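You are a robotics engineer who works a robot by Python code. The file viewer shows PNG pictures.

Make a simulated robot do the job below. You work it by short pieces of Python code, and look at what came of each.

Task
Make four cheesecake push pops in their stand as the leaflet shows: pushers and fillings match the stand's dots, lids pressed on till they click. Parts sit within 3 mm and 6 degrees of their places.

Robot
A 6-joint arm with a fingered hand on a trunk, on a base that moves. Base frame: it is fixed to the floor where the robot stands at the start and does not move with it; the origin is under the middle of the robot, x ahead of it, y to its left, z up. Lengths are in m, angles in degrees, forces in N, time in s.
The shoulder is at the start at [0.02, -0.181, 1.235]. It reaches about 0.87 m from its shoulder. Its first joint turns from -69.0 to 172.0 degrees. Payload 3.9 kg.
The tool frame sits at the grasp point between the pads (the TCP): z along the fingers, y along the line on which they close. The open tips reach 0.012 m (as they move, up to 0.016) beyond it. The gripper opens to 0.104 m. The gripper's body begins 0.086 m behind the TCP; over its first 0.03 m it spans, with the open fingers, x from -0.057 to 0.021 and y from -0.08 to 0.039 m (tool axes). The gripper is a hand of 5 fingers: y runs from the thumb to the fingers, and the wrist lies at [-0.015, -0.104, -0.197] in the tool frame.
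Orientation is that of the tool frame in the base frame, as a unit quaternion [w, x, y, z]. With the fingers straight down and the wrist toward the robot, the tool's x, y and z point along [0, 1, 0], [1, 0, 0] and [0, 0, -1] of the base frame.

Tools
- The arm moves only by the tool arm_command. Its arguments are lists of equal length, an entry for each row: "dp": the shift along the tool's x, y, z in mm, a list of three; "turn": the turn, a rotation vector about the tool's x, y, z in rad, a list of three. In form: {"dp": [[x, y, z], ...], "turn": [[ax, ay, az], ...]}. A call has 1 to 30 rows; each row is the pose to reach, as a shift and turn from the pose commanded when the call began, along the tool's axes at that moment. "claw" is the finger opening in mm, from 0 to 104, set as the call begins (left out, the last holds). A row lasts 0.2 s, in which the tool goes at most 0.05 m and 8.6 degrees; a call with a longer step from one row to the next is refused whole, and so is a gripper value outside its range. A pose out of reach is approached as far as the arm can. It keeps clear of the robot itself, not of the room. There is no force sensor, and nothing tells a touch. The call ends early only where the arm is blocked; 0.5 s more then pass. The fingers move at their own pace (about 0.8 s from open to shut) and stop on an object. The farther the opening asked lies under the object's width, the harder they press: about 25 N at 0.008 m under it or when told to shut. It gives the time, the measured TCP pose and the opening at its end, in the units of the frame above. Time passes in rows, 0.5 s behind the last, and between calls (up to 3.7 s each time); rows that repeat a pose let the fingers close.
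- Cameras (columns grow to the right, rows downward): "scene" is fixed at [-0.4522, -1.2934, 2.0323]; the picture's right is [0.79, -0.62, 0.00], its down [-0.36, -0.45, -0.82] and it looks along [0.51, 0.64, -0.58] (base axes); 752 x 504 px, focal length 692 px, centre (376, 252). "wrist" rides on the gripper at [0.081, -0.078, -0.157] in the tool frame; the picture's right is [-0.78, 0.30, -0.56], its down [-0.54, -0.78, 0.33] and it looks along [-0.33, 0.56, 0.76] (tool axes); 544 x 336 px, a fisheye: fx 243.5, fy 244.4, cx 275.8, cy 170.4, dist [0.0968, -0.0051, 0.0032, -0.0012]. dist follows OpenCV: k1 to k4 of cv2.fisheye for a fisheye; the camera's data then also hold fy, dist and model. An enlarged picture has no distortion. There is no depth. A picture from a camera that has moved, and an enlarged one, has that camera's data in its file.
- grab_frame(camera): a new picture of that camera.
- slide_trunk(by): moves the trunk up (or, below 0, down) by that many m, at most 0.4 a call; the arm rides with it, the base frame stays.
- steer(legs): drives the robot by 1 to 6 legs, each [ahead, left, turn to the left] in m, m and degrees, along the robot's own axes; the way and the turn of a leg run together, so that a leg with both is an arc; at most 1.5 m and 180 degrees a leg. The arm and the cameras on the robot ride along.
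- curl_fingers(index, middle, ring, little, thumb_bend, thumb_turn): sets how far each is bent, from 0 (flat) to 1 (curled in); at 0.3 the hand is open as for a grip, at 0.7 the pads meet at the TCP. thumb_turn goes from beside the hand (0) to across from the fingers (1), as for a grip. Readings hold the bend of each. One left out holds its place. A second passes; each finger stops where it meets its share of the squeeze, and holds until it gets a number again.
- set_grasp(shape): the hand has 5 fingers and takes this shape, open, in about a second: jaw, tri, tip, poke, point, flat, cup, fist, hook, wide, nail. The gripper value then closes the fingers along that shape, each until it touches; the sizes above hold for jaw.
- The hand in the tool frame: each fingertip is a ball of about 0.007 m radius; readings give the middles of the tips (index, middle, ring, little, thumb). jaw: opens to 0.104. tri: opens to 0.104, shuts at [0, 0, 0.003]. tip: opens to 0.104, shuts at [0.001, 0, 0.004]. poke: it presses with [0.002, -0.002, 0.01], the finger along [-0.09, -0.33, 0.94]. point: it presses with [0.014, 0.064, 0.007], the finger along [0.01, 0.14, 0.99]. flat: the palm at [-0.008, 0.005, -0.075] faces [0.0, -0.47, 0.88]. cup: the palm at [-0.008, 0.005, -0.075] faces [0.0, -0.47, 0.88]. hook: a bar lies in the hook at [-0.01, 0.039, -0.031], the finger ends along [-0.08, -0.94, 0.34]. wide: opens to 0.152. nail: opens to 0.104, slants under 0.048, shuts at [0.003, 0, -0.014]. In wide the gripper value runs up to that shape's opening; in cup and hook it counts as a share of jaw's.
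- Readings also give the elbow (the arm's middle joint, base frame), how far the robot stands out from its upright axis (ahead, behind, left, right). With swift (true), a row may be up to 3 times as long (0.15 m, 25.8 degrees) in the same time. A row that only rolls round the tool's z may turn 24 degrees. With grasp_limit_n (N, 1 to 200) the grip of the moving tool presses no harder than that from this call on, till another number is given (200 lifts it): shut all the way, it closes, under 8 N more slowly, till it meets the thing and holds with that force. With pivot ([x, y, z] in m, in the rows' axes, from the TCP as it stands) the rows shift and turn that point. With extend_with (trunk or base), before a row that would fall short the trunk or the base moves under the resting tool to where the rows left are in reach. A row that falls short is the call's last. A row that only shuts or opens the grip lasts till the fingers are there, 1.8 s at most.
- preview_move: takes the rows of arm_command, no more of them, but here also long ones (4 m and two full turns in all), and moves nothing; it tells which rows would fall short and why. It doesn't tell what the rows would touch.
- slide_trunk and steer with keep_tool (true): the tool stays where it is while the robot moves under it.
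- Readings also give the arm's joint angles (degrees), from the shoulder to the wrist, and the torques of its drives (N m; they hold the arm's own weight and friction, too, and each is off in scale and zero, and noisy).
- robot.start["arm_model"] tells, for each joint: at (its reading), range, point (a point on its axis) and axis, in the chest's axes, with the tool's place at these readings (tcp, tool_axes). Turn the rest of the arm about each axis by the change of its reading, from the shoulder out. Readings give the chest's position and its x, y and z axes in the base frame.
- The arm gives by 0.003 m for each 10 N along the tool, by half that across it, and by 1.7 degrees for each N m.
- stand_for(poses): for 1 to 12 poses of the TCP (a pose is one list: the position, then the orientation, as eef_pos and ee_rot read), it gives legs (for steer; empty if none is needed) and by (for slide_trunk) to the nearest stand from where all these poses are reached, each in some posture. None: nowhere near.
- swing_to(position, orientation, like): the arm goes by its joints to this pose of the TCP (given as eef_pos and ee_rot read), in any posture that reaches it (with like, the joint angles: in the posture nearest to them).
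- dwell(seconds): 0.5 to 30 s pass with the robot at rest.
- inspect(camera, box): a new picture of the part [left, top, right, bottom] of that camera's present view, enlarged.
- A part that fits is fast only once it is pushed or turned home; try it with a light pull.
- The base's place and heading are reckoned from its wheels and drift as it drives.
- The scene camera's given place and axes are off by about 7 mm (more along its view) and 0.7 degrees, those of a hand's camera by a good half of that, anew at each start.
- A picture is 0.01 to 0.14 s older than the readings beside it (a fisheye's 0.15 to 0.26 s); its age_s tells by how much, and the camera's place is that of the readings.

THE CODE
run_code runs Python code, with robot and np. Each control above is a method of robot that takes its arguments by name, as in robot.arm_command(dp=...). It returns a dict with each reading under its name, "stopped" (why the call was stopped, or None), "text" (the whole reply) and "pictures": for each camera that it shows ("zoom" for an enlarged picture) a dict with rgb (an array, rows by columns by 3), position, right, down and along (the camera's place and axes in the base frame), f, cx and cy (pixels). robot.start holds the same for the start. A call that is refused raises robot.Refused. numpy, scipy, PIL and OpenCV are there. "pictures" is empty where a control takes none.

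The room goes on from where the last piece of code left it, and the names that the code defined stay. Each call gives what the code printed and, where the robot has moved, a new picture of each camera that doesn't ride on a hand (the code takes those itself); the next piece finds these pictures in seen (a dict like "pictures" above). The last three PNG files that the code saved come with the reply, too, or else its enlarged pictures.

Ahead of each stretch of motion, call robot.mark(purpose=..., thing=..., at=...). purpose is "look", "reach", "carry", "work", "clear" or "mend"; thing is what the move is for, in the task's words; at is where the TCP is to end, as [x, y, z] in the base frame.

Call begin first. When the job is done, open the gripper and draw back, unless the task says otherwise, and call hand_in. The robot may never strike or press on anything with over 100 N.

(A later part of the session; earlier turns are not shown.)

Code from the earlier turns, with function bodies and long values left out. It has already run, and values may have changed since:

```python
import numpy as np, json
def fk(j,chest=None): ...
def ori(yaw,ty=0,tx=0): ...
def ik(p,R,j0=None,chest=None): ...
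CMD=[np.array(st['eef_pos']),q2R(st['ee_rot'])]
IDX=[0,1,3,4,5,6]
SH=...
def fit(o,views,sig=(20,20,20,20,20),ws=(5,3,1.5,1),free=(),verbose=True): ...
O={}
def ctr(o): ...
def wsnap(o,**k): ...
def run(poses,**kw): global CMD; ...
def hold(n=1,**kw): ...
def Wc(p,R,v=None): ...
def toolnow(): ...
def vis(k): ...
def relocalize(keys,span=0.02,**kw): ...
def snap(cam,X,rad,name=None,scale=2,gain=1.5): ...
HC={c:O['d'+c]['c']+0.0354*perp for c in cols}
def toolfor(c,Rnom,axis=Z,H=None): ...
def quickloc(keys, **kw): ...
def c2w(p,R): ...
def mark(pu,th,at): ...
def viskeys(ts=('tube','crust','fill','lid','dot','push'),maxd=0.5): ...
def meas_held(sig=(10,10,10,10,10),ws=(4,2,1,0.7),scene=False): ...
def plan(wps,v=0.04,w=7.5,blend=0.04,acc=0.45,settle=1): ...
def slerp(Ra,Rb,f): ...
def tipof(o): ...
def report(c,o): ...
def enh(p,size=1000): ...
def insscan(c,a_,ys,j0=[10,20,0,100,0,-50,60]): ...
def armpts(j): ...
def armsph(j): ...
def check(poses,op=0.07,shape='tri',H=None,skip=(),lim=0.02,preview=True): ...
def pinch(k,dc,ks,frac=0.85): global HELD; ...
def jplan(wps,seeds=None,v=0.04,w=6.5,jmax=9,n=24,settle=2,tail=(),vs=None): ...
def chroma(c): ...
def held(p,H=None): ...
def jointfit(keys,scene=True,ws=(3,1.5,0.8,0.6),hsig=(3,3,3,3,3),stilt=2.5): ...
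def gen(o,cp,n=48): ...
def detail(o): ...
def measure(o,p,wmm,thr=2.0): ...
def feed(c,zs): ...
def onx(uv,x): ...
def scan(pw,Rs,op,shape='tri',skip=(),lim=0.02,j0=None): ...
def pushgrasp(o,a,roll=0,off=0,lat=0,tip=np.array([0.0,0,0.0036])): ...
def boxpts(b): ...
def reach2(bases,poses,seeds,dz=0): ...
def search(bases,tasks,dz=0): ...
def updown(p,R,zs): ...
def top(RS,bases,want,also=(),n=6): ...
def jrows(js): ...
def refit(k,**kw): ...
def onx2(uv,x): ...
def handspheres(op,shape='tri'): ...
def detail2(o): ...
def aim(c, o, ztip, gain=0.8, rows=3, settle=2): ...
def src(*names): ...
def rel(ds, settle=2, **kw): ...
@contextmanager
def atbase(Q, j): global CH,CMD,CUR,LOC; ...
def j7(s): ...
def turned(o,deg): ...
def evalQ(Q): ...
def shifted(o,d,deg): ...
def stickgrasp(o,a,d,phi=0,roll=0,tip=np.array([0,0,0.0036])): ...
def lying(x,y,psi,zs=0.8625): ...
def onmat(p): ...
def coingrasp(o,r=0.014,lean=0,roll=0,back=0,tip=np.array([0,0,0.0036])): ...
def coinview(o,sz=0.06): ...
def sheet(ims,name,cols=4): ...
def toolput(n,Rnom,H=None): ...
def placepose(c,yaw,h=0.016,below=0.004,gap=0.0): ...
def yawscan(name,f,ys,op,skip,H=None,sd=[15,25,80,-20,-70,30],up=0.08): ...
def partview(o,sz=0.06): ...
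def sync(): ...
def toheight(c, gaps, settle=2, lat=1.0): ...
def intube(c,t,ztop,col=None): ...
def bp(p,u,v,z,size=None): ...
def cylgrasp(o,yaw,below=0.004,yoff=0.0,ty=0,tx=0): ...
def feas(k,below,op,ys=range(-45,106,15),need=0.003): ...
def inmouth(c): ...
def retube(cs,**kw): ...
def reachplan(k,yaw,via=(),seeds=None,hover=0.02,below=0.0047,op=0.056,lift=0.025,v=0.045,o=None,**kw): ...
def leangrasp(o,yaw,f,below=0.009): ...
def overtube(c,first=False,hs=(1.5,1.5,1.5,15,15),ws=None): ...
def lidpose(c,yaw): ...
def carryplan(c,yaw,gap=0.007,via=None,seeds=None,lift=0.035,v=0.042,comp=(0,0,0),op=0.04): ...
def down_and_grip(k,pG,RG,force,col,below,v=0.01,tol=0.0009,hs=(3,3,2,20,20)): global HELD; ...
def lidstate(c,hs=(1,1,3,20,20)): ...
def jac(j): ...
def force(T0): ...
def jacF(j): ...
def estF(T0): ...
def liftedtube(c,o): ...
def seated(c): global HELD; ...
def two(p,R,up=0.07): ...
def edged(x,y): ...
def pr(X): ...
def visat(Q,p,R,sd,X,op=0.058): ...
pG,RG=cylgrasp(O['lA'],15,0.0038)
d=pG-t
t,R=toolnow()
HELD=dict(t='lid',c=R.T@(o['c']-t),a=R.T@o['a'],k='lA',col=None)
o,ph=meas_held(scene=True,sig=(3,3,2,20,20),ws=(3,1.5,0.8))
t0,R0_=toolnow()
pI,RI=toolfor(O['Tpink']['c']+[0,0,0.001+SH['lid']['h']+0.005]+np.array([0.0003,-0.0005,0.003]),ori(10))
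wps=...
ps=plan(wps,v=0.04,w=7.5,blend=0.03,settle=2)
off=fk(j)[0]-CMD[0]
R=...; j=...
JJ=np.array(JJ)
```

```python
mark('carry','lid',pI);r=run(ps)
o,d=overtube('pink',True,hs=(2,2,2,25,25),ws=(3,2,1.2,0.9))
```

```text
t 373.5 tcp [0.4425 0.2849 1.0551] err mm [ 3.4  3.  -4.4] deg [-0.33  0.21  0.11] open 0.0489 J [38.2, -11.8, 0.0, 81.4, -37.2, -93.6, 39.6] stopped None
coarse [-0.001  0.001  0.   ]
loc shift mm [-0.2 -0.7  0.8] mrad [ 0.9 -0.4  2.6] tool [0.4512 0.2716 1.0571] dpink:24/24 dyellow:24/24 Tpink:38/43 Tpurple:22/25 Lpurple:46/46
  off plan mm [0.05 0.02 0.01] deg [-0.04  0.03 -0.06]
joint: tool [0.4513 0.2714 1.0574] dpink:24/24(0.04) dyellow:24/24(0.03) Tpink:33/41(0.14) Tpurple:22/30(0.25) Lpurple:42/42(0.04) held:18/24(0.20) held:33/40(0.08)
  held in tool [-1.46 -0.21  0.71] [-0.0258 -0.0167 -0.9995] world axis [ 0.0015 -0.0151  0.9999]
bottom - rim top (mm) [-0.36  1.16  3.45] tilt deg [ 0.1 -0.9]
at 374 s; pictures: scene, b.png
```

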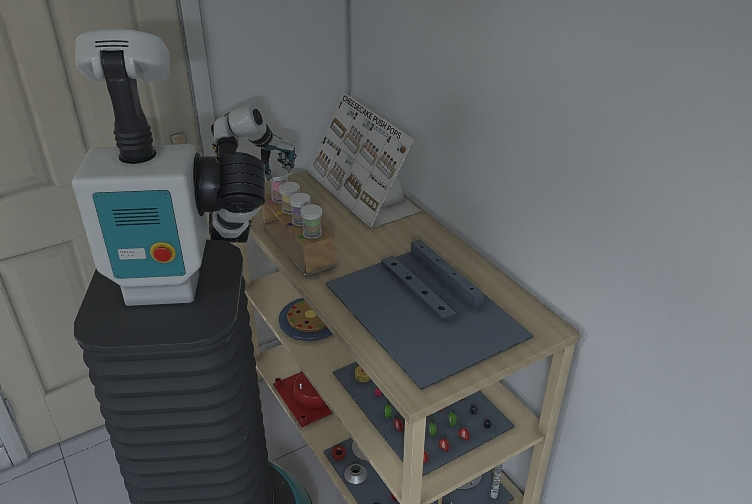

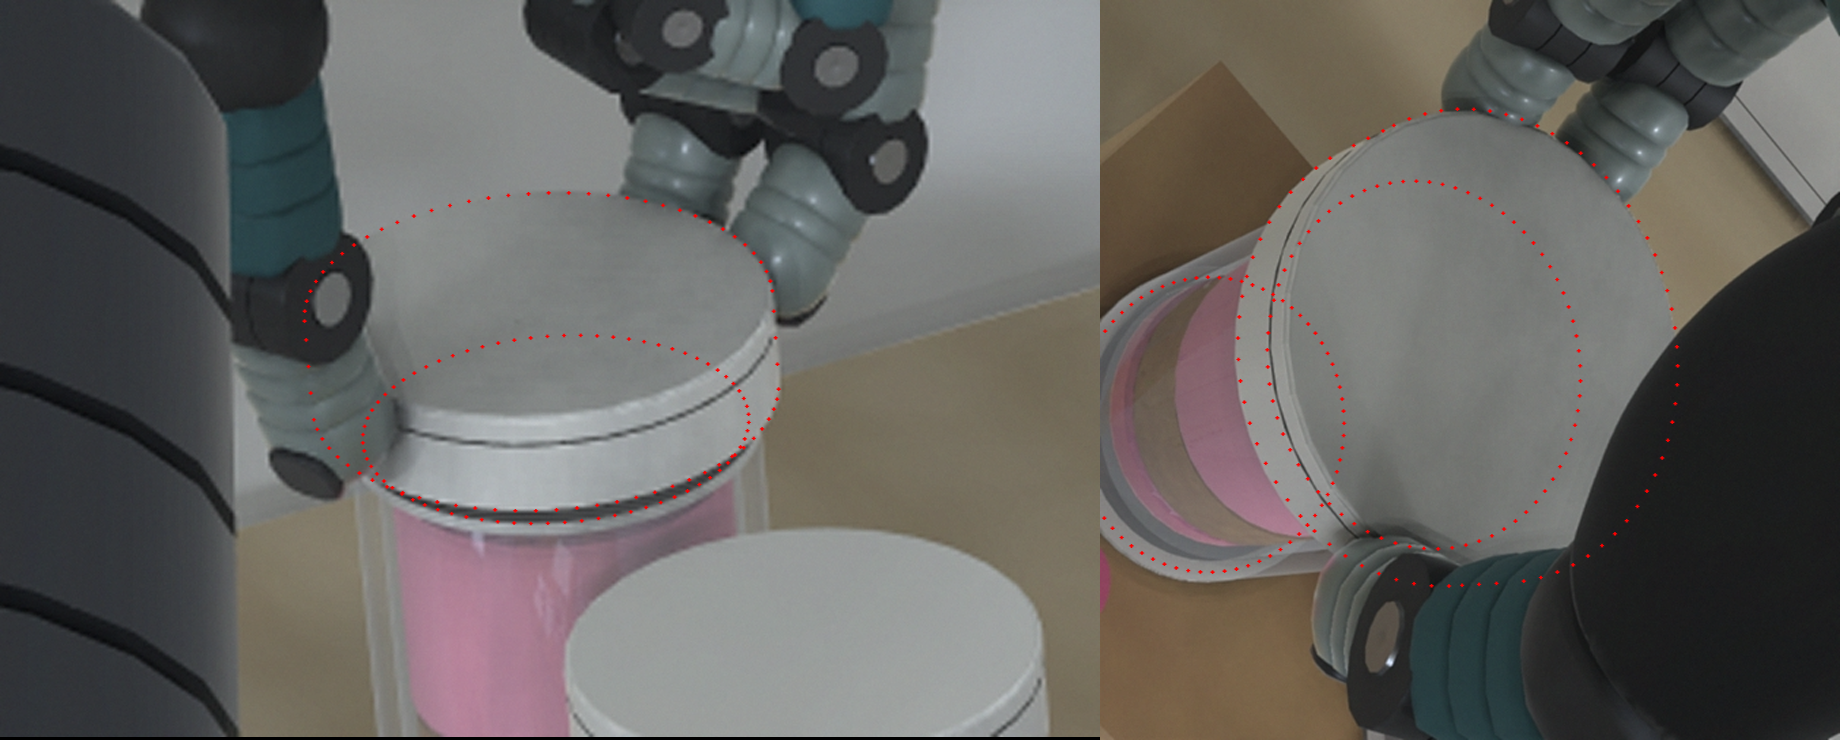

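```python
r=toheight('pink',[0.0016],lat=0.6)
o,d=overtube('pink',hs=(2,2,2,25,25),ws=(2,1.2,0.9))
```

```text
t 374.2 tcp [0.4423 0.2857 1.0534] err mm [ 3.   4.3 -4.3] deg [-0.82 -0.07  0.12] open 0.0489 J [38.4, -11.9, 0.0, 80.4, -38.1, -93.5, 39.5] stopped None
  off plan mm [ 0.45  0.35 -0.67] deg [-0.28 -0.36  0.07]
joint: tool [0.4521 0.2712 1.0552] dpink:24/24(0.04) dyellow:24/24(0.07) Tpink:34/45(0.08) Tpurple:21/32(0.32) Lpurple:41/41(0.13) held:23/24(0.08) held:37/44(0.16)
  held in tool [-1.34 -0.51  0.74] [-0.0239 -0.028  -0.9993] world axis [-0.0157  0.0025  0.9999]
bottom - rim top (mm) [0.3  0.75 1.25] tilt deg [-0.9  0.1]
at 374 s; pictures: scene, b.png
```

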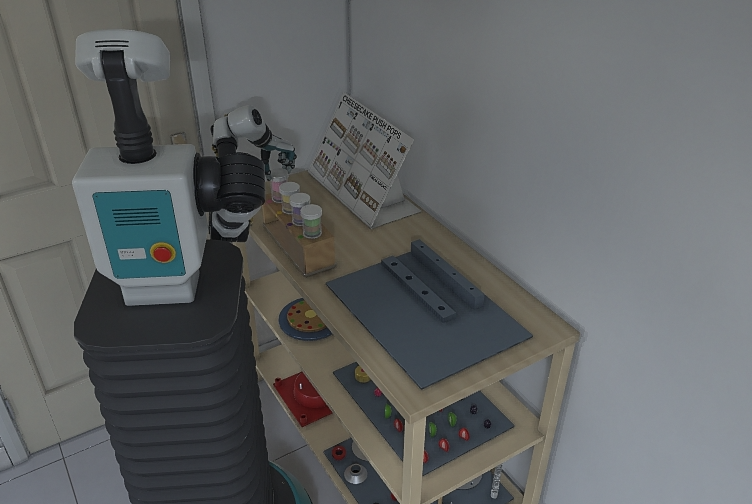

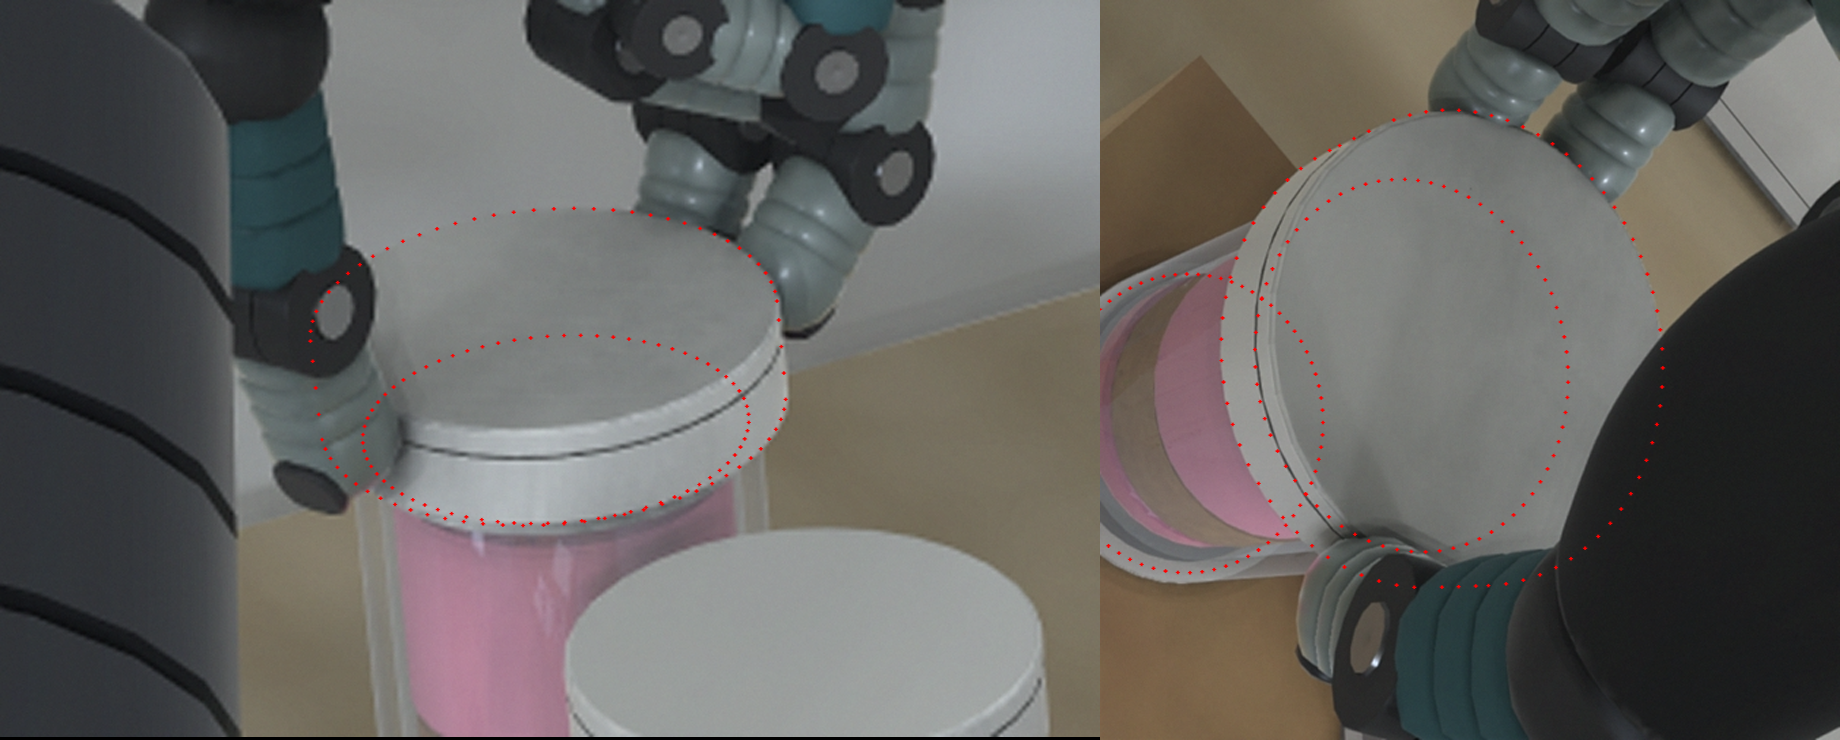

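```python
r=rel([[0,-0.0004,-0.001],[0,-0.0005,-0.0035],[0,-0.0005,-0.007],[0,-0.0005,-0.0096]],settle=2)
o=lidstate('pink')
```

```text
t 375.5 tcp [0.4423 0.2823 1.044 ] err mm [ 3.   1.4 -4.1] deg [-0.66 -0.05  0.12] open 0.0495 J [37.3, -11.9, 0.0, 80.1, -38.1, -92.3, 40.1] stopped None
  off plan mm [-0.29 -0.82 -0.37] deg [-0.18 -0.13 -0.07]
joint: tool [0.4518 0.2698 1.0453] dpink:24/24(0.04) dyellow:24/24(0.04) Tpurple:22/33(0.21) Lpurple:33/33(0.08) held:24/24(0.03) held:37/39(0.06)
  held in tool [-1.06 -0.69  0.08] [-0.0353 -0.0139 -0.9993] world axis [-0.0019 -0.0038  1.    ]
lid top - rim top (mm) [-0.41 -0.32  4.56] tilt [-0.1 -0.2]
at 376 s; pictures: scene, b.png
```

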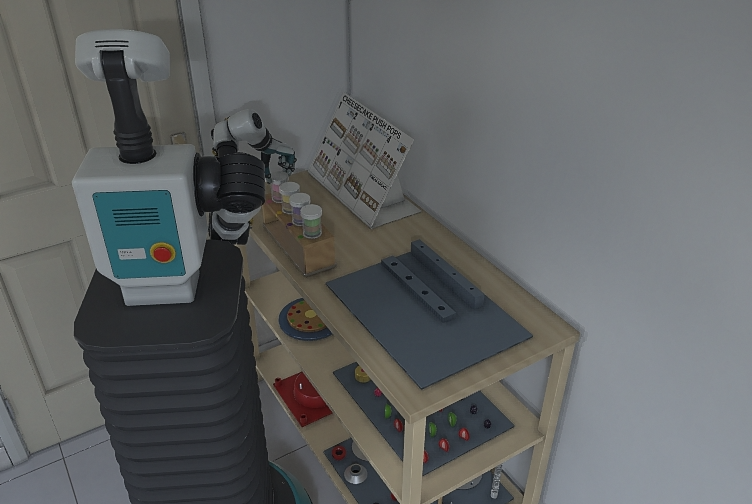

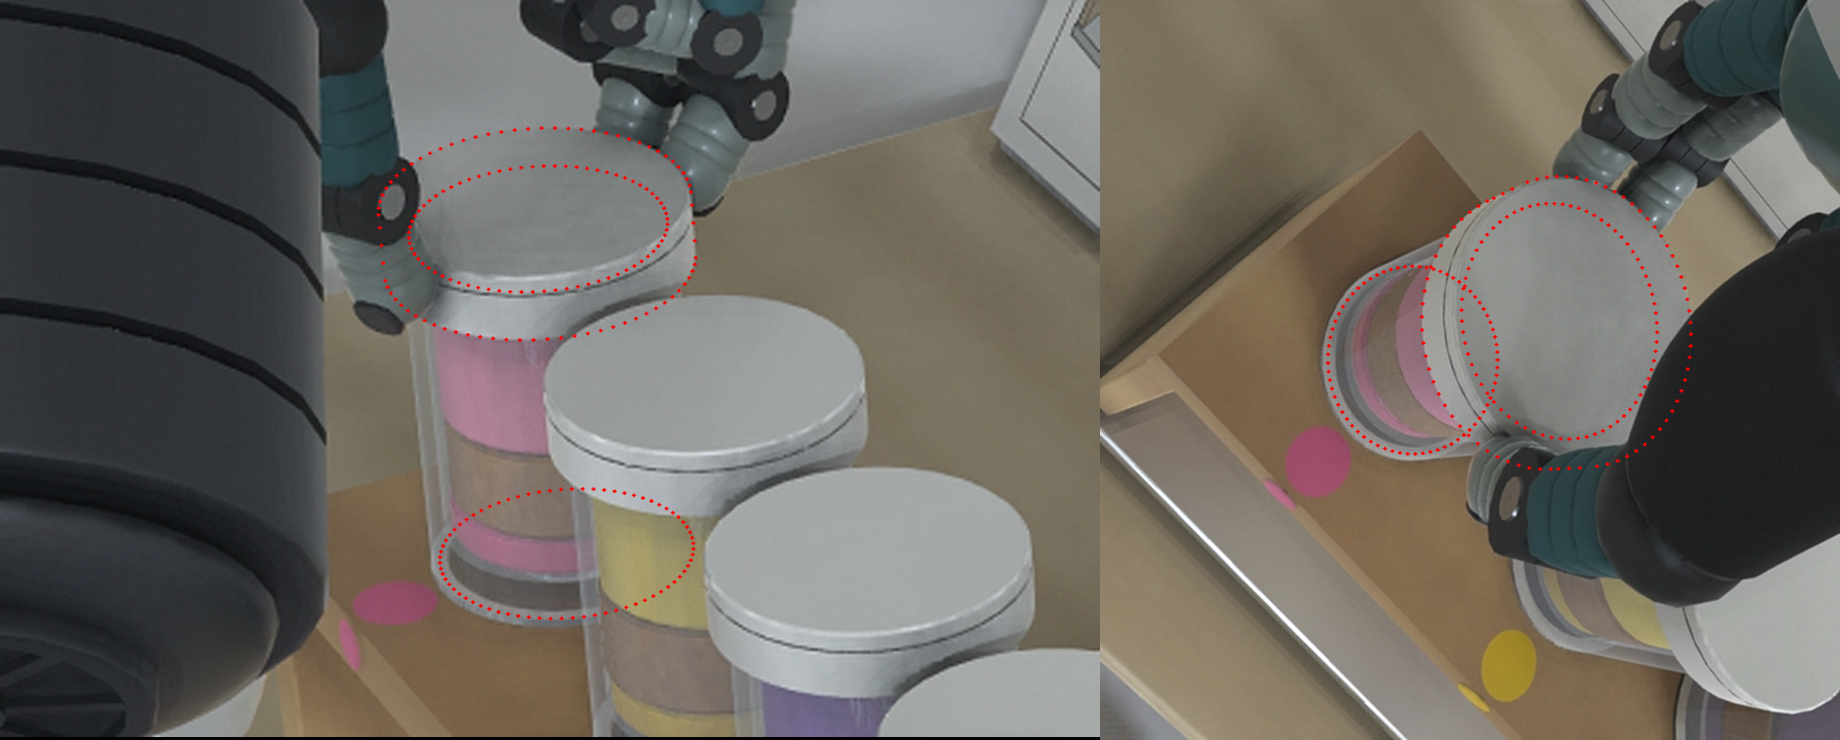

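```python
T1=np.array(CUR['joint torques'],float);e1=np.array(CUR['eef_pos'])-CMD[0]
mark('work','lid',toolnow()[0]-[0,0,0.003])
r=rel([[0.0002,0.0001,-0.002],[0.0003,0.0002,-0.004],[0.0003,0.0002,-0.007],[0.0003,0.0002,-0.010],[0.0003,0.0002,-0.0125]],settle=2,claw=0,grasp_limit_n=25)
print('F on hand',estF(T1),'lag mm',(np.array(CUR['eef_pos'])-CMD[0]-e1)*1e3,'tips',np.round(np.array(r['fingertips'])[[0,1,4]]*1000,1).tolist())
o=lidstate('pink')
```

```text
t 377.0 tcp [0.4427 0.2845 1.0414] err mm [3.1 3.4 5.8] deg [-0.2  -0.58  0.13] open 0.0446 J [36.9, -11.7, 0.0, 79.8, -38.0, -91.0, 40.7] stopped None
F on hand [-1.7  2.1 14.7] lag mm [0.1045 1.9934 9.9   ] tips [[9.6, 29.1, 4.7], [-7.7, 30.5, 4.2], [-1.2, -33.5, 3.0]]
  off plan mm [-0.78  3.45  7.46] deg [ 0.44 -0.66  0.05]
joint: tool [0.4523 0.2703 1.042 ] dpink:24/24(0.04) dyellow:24/24(0.09) Tpurple:20/36(0.25) Lyellow:28/28(0.04) held:22/22(0.04) held:33/37(0.08)
  held in tool [-1.38 -0.75 -2.21] [-0.0275  0.0007 -0.9996] world axis [ 0.0005 -0.002   1.    ]
lid top - rim top (mm) [ 0.11 -0.12  3.52] tilt [ 0.  -0.1]
at 377 s; pictures: scene, b.png
```

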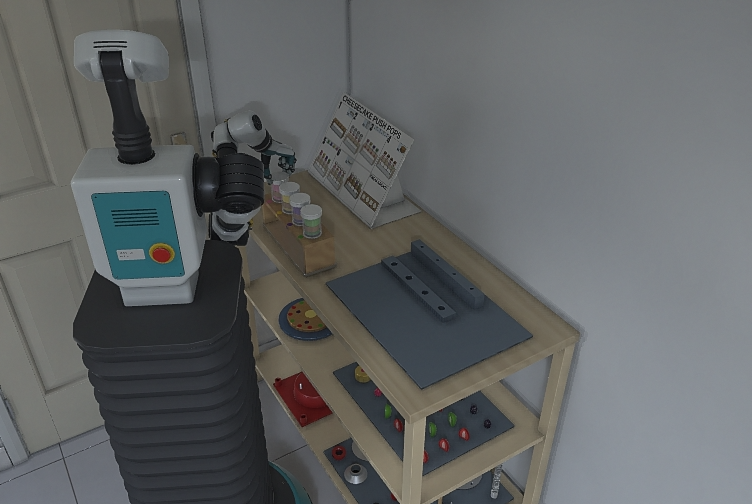

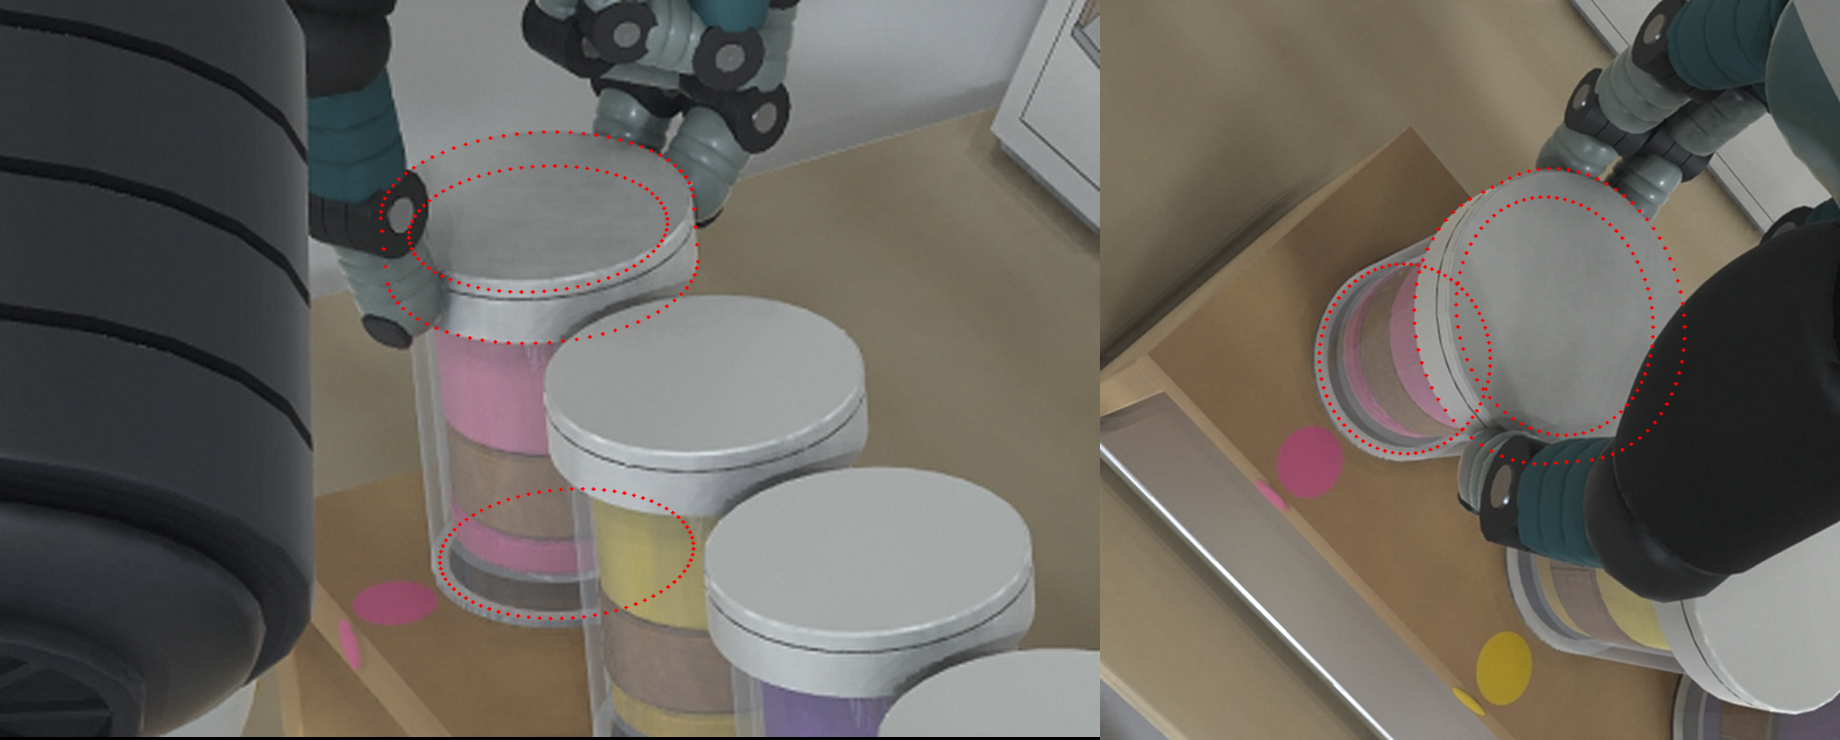

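```python
r=rel([[0,0,0.005],[0,0,0.010],[0,0,0.0125],[0,0,0.0142]],settle=2)
sync();quickloc([k for k in viskeys(maxd=0.42) if k!='Tpink'])
o=lidstate('pink');T2,b=liftedtube('pink',o)
```

```text
t 378.3 tcp [0.4435 0.2836 1.0443] err mm [ 3.9  2.5 -5.5] deg [-0.66 -0.05  0.12] open 0.0442 J [37.4, -11.8, 0.0, 80.2, -38.0, -92.4, 40.0] stopped None
loc shift mm [-0.1 -0.6  1. ] mrad [ 0.1  0.3 -0.8] tool [0.4531 0.2692 1.0457] dpink:24/24 dyellow:24/24 Tpurple:20/30 Lyellow:28/28
  off plan mm [  0.78  -1.08 -10.55] deg [-0.5   0.59  0.02]
  off plan mm [ 0.01 -0.01 -0.01] deg [0.01 0.01 0.  ]
joint: tool [0.4531 0.2692 1.0457] dpink:24/24(0.04) dyellow:24/24(0.09) Tpurple:20/31(0.15) Lyellow:28/28(0.03) held:23/23(0.03) held:34/39(0.06)
  held in tool [-1.65 -0.82 -1.42] [-0.0562  0.0046 -0.9984] world axis [ 0.0203 -0.0214  0.9996]
lid top - rim top (mm) [ 0.93 -1.53  6.45] tilt [ 1.2 -1.2]
Tpink [0.4525 0.2676 1.0425] axis [ 0.017 -0.02   1.   ] inl ['41/96 0.04', '25/96 0.08'] {}
foot off hole mm [-0.97 -0.46  3.63] (rest z 0.83) tilt [ 1.  -1.1]
at 378 s; pictures: scene, b.png, c.png
```

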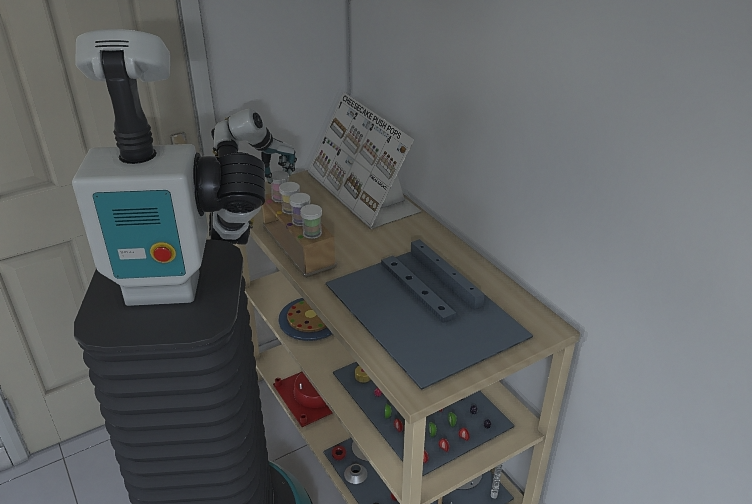

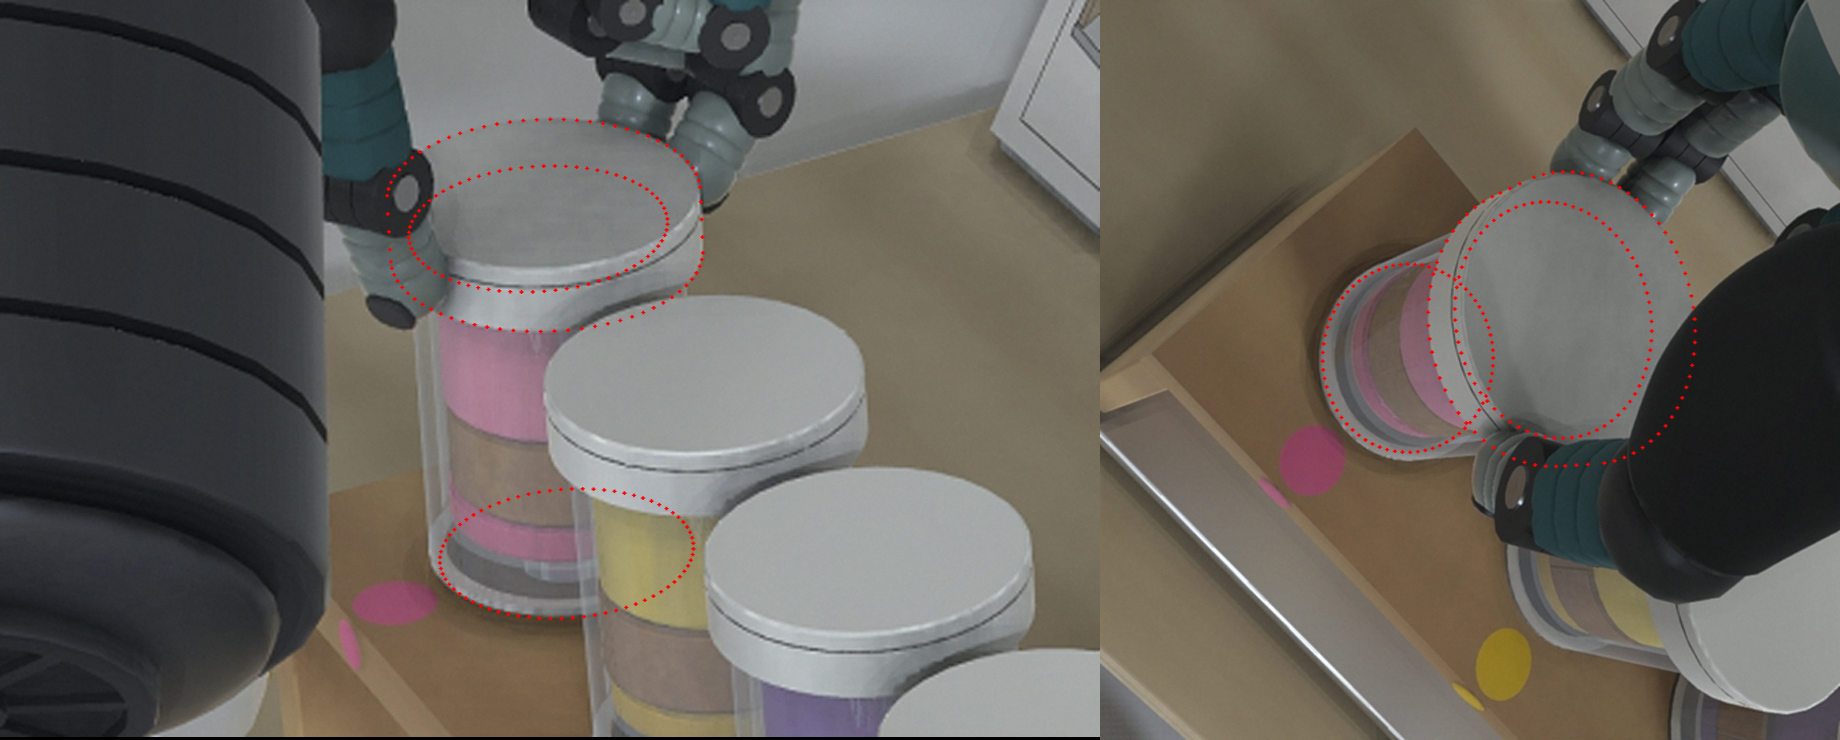

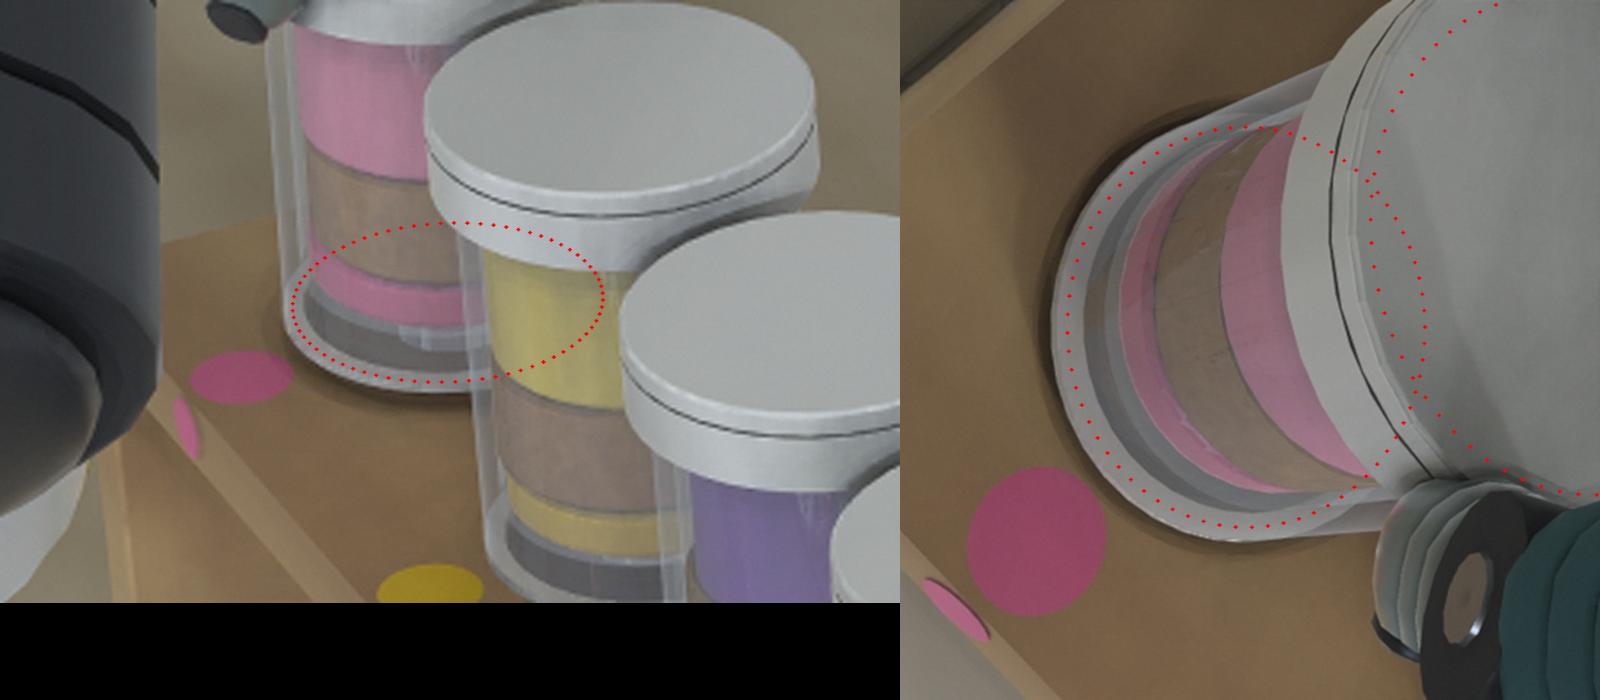

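```python
r=rel([[0.0003,0.0005,-0.002],[0.0003,0.0006,-0.005]],settle=1)
mark('clear','lid',toolnow()[0]);r=hold(2,claw=72)
L=seated('pink');O['Tpink']['c'][:2]=L['c'][:2]
t0,R0_=toolnow()
for pE,yaw in(([0.50,0.20,1.17],15),([0.48,0.27,1.16],15),([0.52,0.24,1.15],15)):
    ps=plan([Wc(t0+[0,0,0.035],R0_,0.02),Wc(np.array(pE),ori(yaw),0.035)],blend=0.02,settle=2);check(ps,0.072,'tri',lim=0.04)
```

```text
t 379.0 tcp [0.4439 0.285  1.042 ] err mm [ 4.   3.3 -2.8] deg [-0.66 -0.05  0.12] open 0.0438 J [37.3, -11.7, 0.0, 79.9, -37.9, -92.0, 40.3] stopped None
t 380.5 tcp [0.443  0.2829 1.041 ] err mm [ 3.1  1.2 -3.8] deg [-0.75  0.02  0.12] open 0.0728 J [37.3, -11.7, 0.0, 79.8, -37.9, -92.0, 40.3] stopped None
loc shift mm [0.3 0.1 0.9] mrad [-0.1  0.2  0.8] tool [0.4533 0.2698 1.0425] dpink:24/24 dyellow:24/24 Tpurple:24/32 Lyellow:27/27
  off plan mm [-0.09  0.03  1.75] deg [-0.13  0.02 -0.07]
Lpink [0.4515 0.2689 1.0443] axis [-0.003 -0.003  1.   ] inl ['36/54 0.04', '36/54 0.04'] {}
lid top - rim top [-0.16 -0.08  3.57] off hole [-0.7 -0.5] tilt [-0.2 -0.2]
rows 9 ik err 0.0 margin 5 max step [2. 4. 4. 4. 4. 4.] end [  45.    1.   97.  -23. -110.   26.]
  near: {'Tpink': '9mm thumb r0', 'Tyellow': '39mm thumb r0', 'Lyellow': '35mm thumb r0', 'Lpink': '5mm thumb r0'}
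   every row is in reach
rows 8 ik err 0.0 margin 11 max step [3. 2. 1. 2. 2. 3.] end [  49.   -7.   84.  -31. -103.   31.]
  near: {'Tpink': '9mm thumb r0', 'Tyellow': '39mm thumb r0', 'Lyellow': '35mm thumb r0', 'Lpink': '5mm thumb r0'}
   every row is in reach
rows 8 ik err 0.0 margin 11 max step [3. 4. 1. 5. 2. 3.] end [  48.   -0.   85.  -23. -102.   30.]
  near: {'Tpink': '9mm thumb r0', 'Tyellow': '39mm thumb r0', 'Lyellow': '35mm thumb r0', 'Lpink': '5mm thumb r0'}
   every row is in reach
at 381 s; pictures: scene, b.png
```

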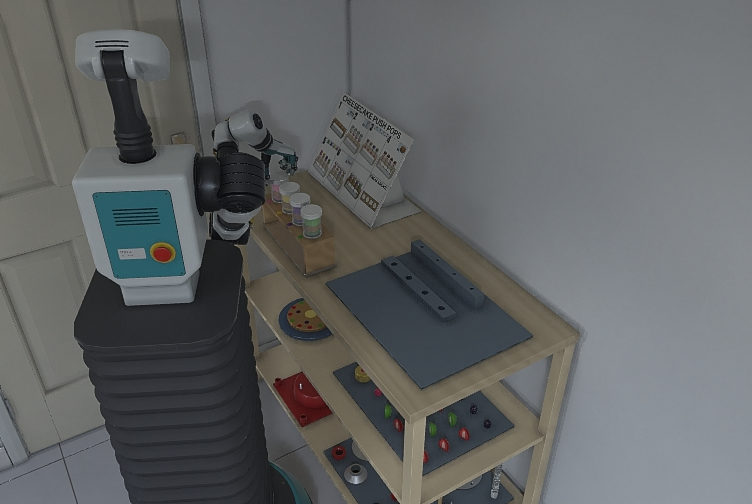

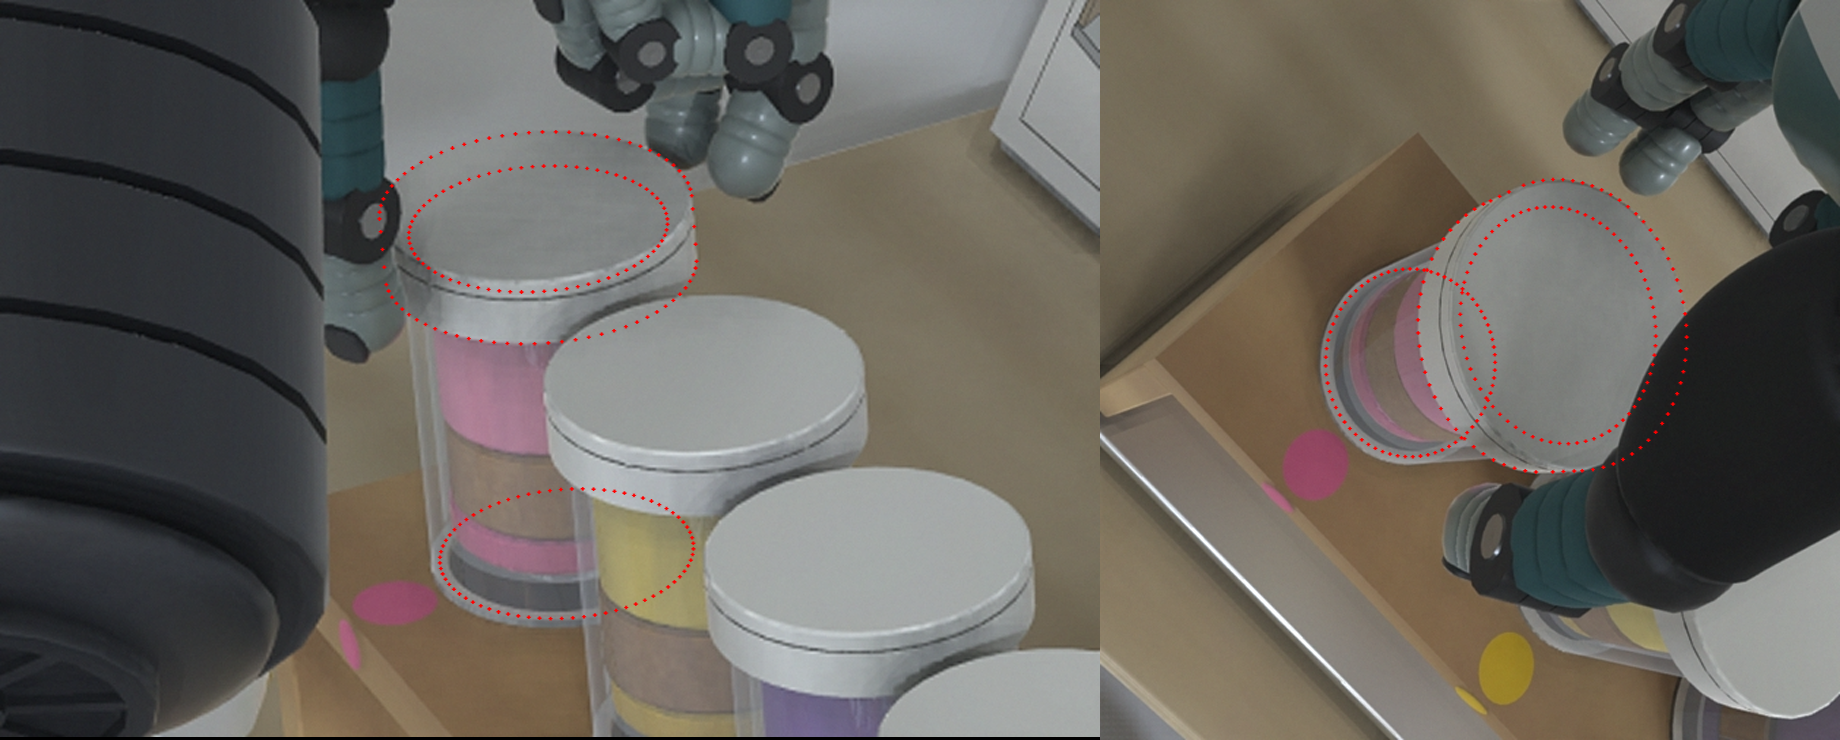

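```python
pE=np.array([0.485,0.27,1.18])
ps=plan([Wc(t0+[0,0,0.035],R0_,0.02),Wc(pE,ori(15),0.035)],blend=0.02,settle=2);check(ps,0.09,'tri',lim=0.03)
mark('clear','push pops',pE);r=run(ps,claw=90)
ks=[k for k in viskeys(maxd=0.5)];print(ks);relocalize(ks,span=0.008)
for c in('pink','yellow','purple','green'):
    k='L'+c;vs=[wsnap(O[k]) if vis(k) else None,snap('scene',ctr(O[k]),0.04)]
    L=fit(O[k],vs,sig=(1.5,1.5,1.5,15,15),ws=(2,1,0.7),verbose=False)
    print(c,'lid top z %.4f'%L['c'][2],'off hole',np.round((L['c']-HC[c])[:2]*1e3,1),'tilt',np.round(np.degrees(L['a'][:2]),1))
X=np.array([0.435,0.16,0.985])
sheet([enh(snap('scene',X,0.15),1300)],'a.png',1)
sheet([enh(snap('scene',np.array([0.765,0.30,0.985]),0.2),1500)],'b.png',1)
sheet([enh(snap('wrist',np.array([0.44,0.2,1.0]),0.14),1000)],'c.png',1)
```

```text
rows 9 ik err 0.0 margin 11 max step [3. 1. 1. 2. 2. 2.] end [  52.   -7.   83.  -30. -104.   30.]
  near: {'Tpink': '18mm thumb r0', 'Lpink': '14mm thumb r0'}
   every row is in reach
t 382.4 tcp [0.4755 0.2857 1.1779] err mm [ 4.   3.1 -4.4] deg [-0.73  0.13  0.29] open 0.0906 J [52.5, -7.1, 0.0, 82.1, -30.7, -104.1, 29.6] stopped None
['dpink', 'dyellow', 'Tpink', 'Tyellow', 'Lyellow', 'Lpink']
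coarse [-0.001  0.001  0.   ]
loc shift mm [ 0.6 -0.7  1.8] mrad [ 1.1  0.3 -1.7] tool [0.485  0.271  1.1786] dpink:24/24 dyellow:24/24 Tpink:20/21 Tyellow:28/31 Lyellow:43/43 Lpink:54/54
pink lid top z 1.0443 off hole [-0.7 -0.5] tilt [-0.1 -0.3]
yellow lid top z 1.0443 off hole [ 0.5 -1.2] tilt [-0.2 -0.1]
purple lid top z 1.0443 off hole [ 0.1 -0.2] tilt [-0.2 -0.2]
green lid top z 1.0443 off hole [0.2 0.1] tilt [-0.2 -0.2]
at 382 s; pictures: scene, a.png, b.png, c.png
```

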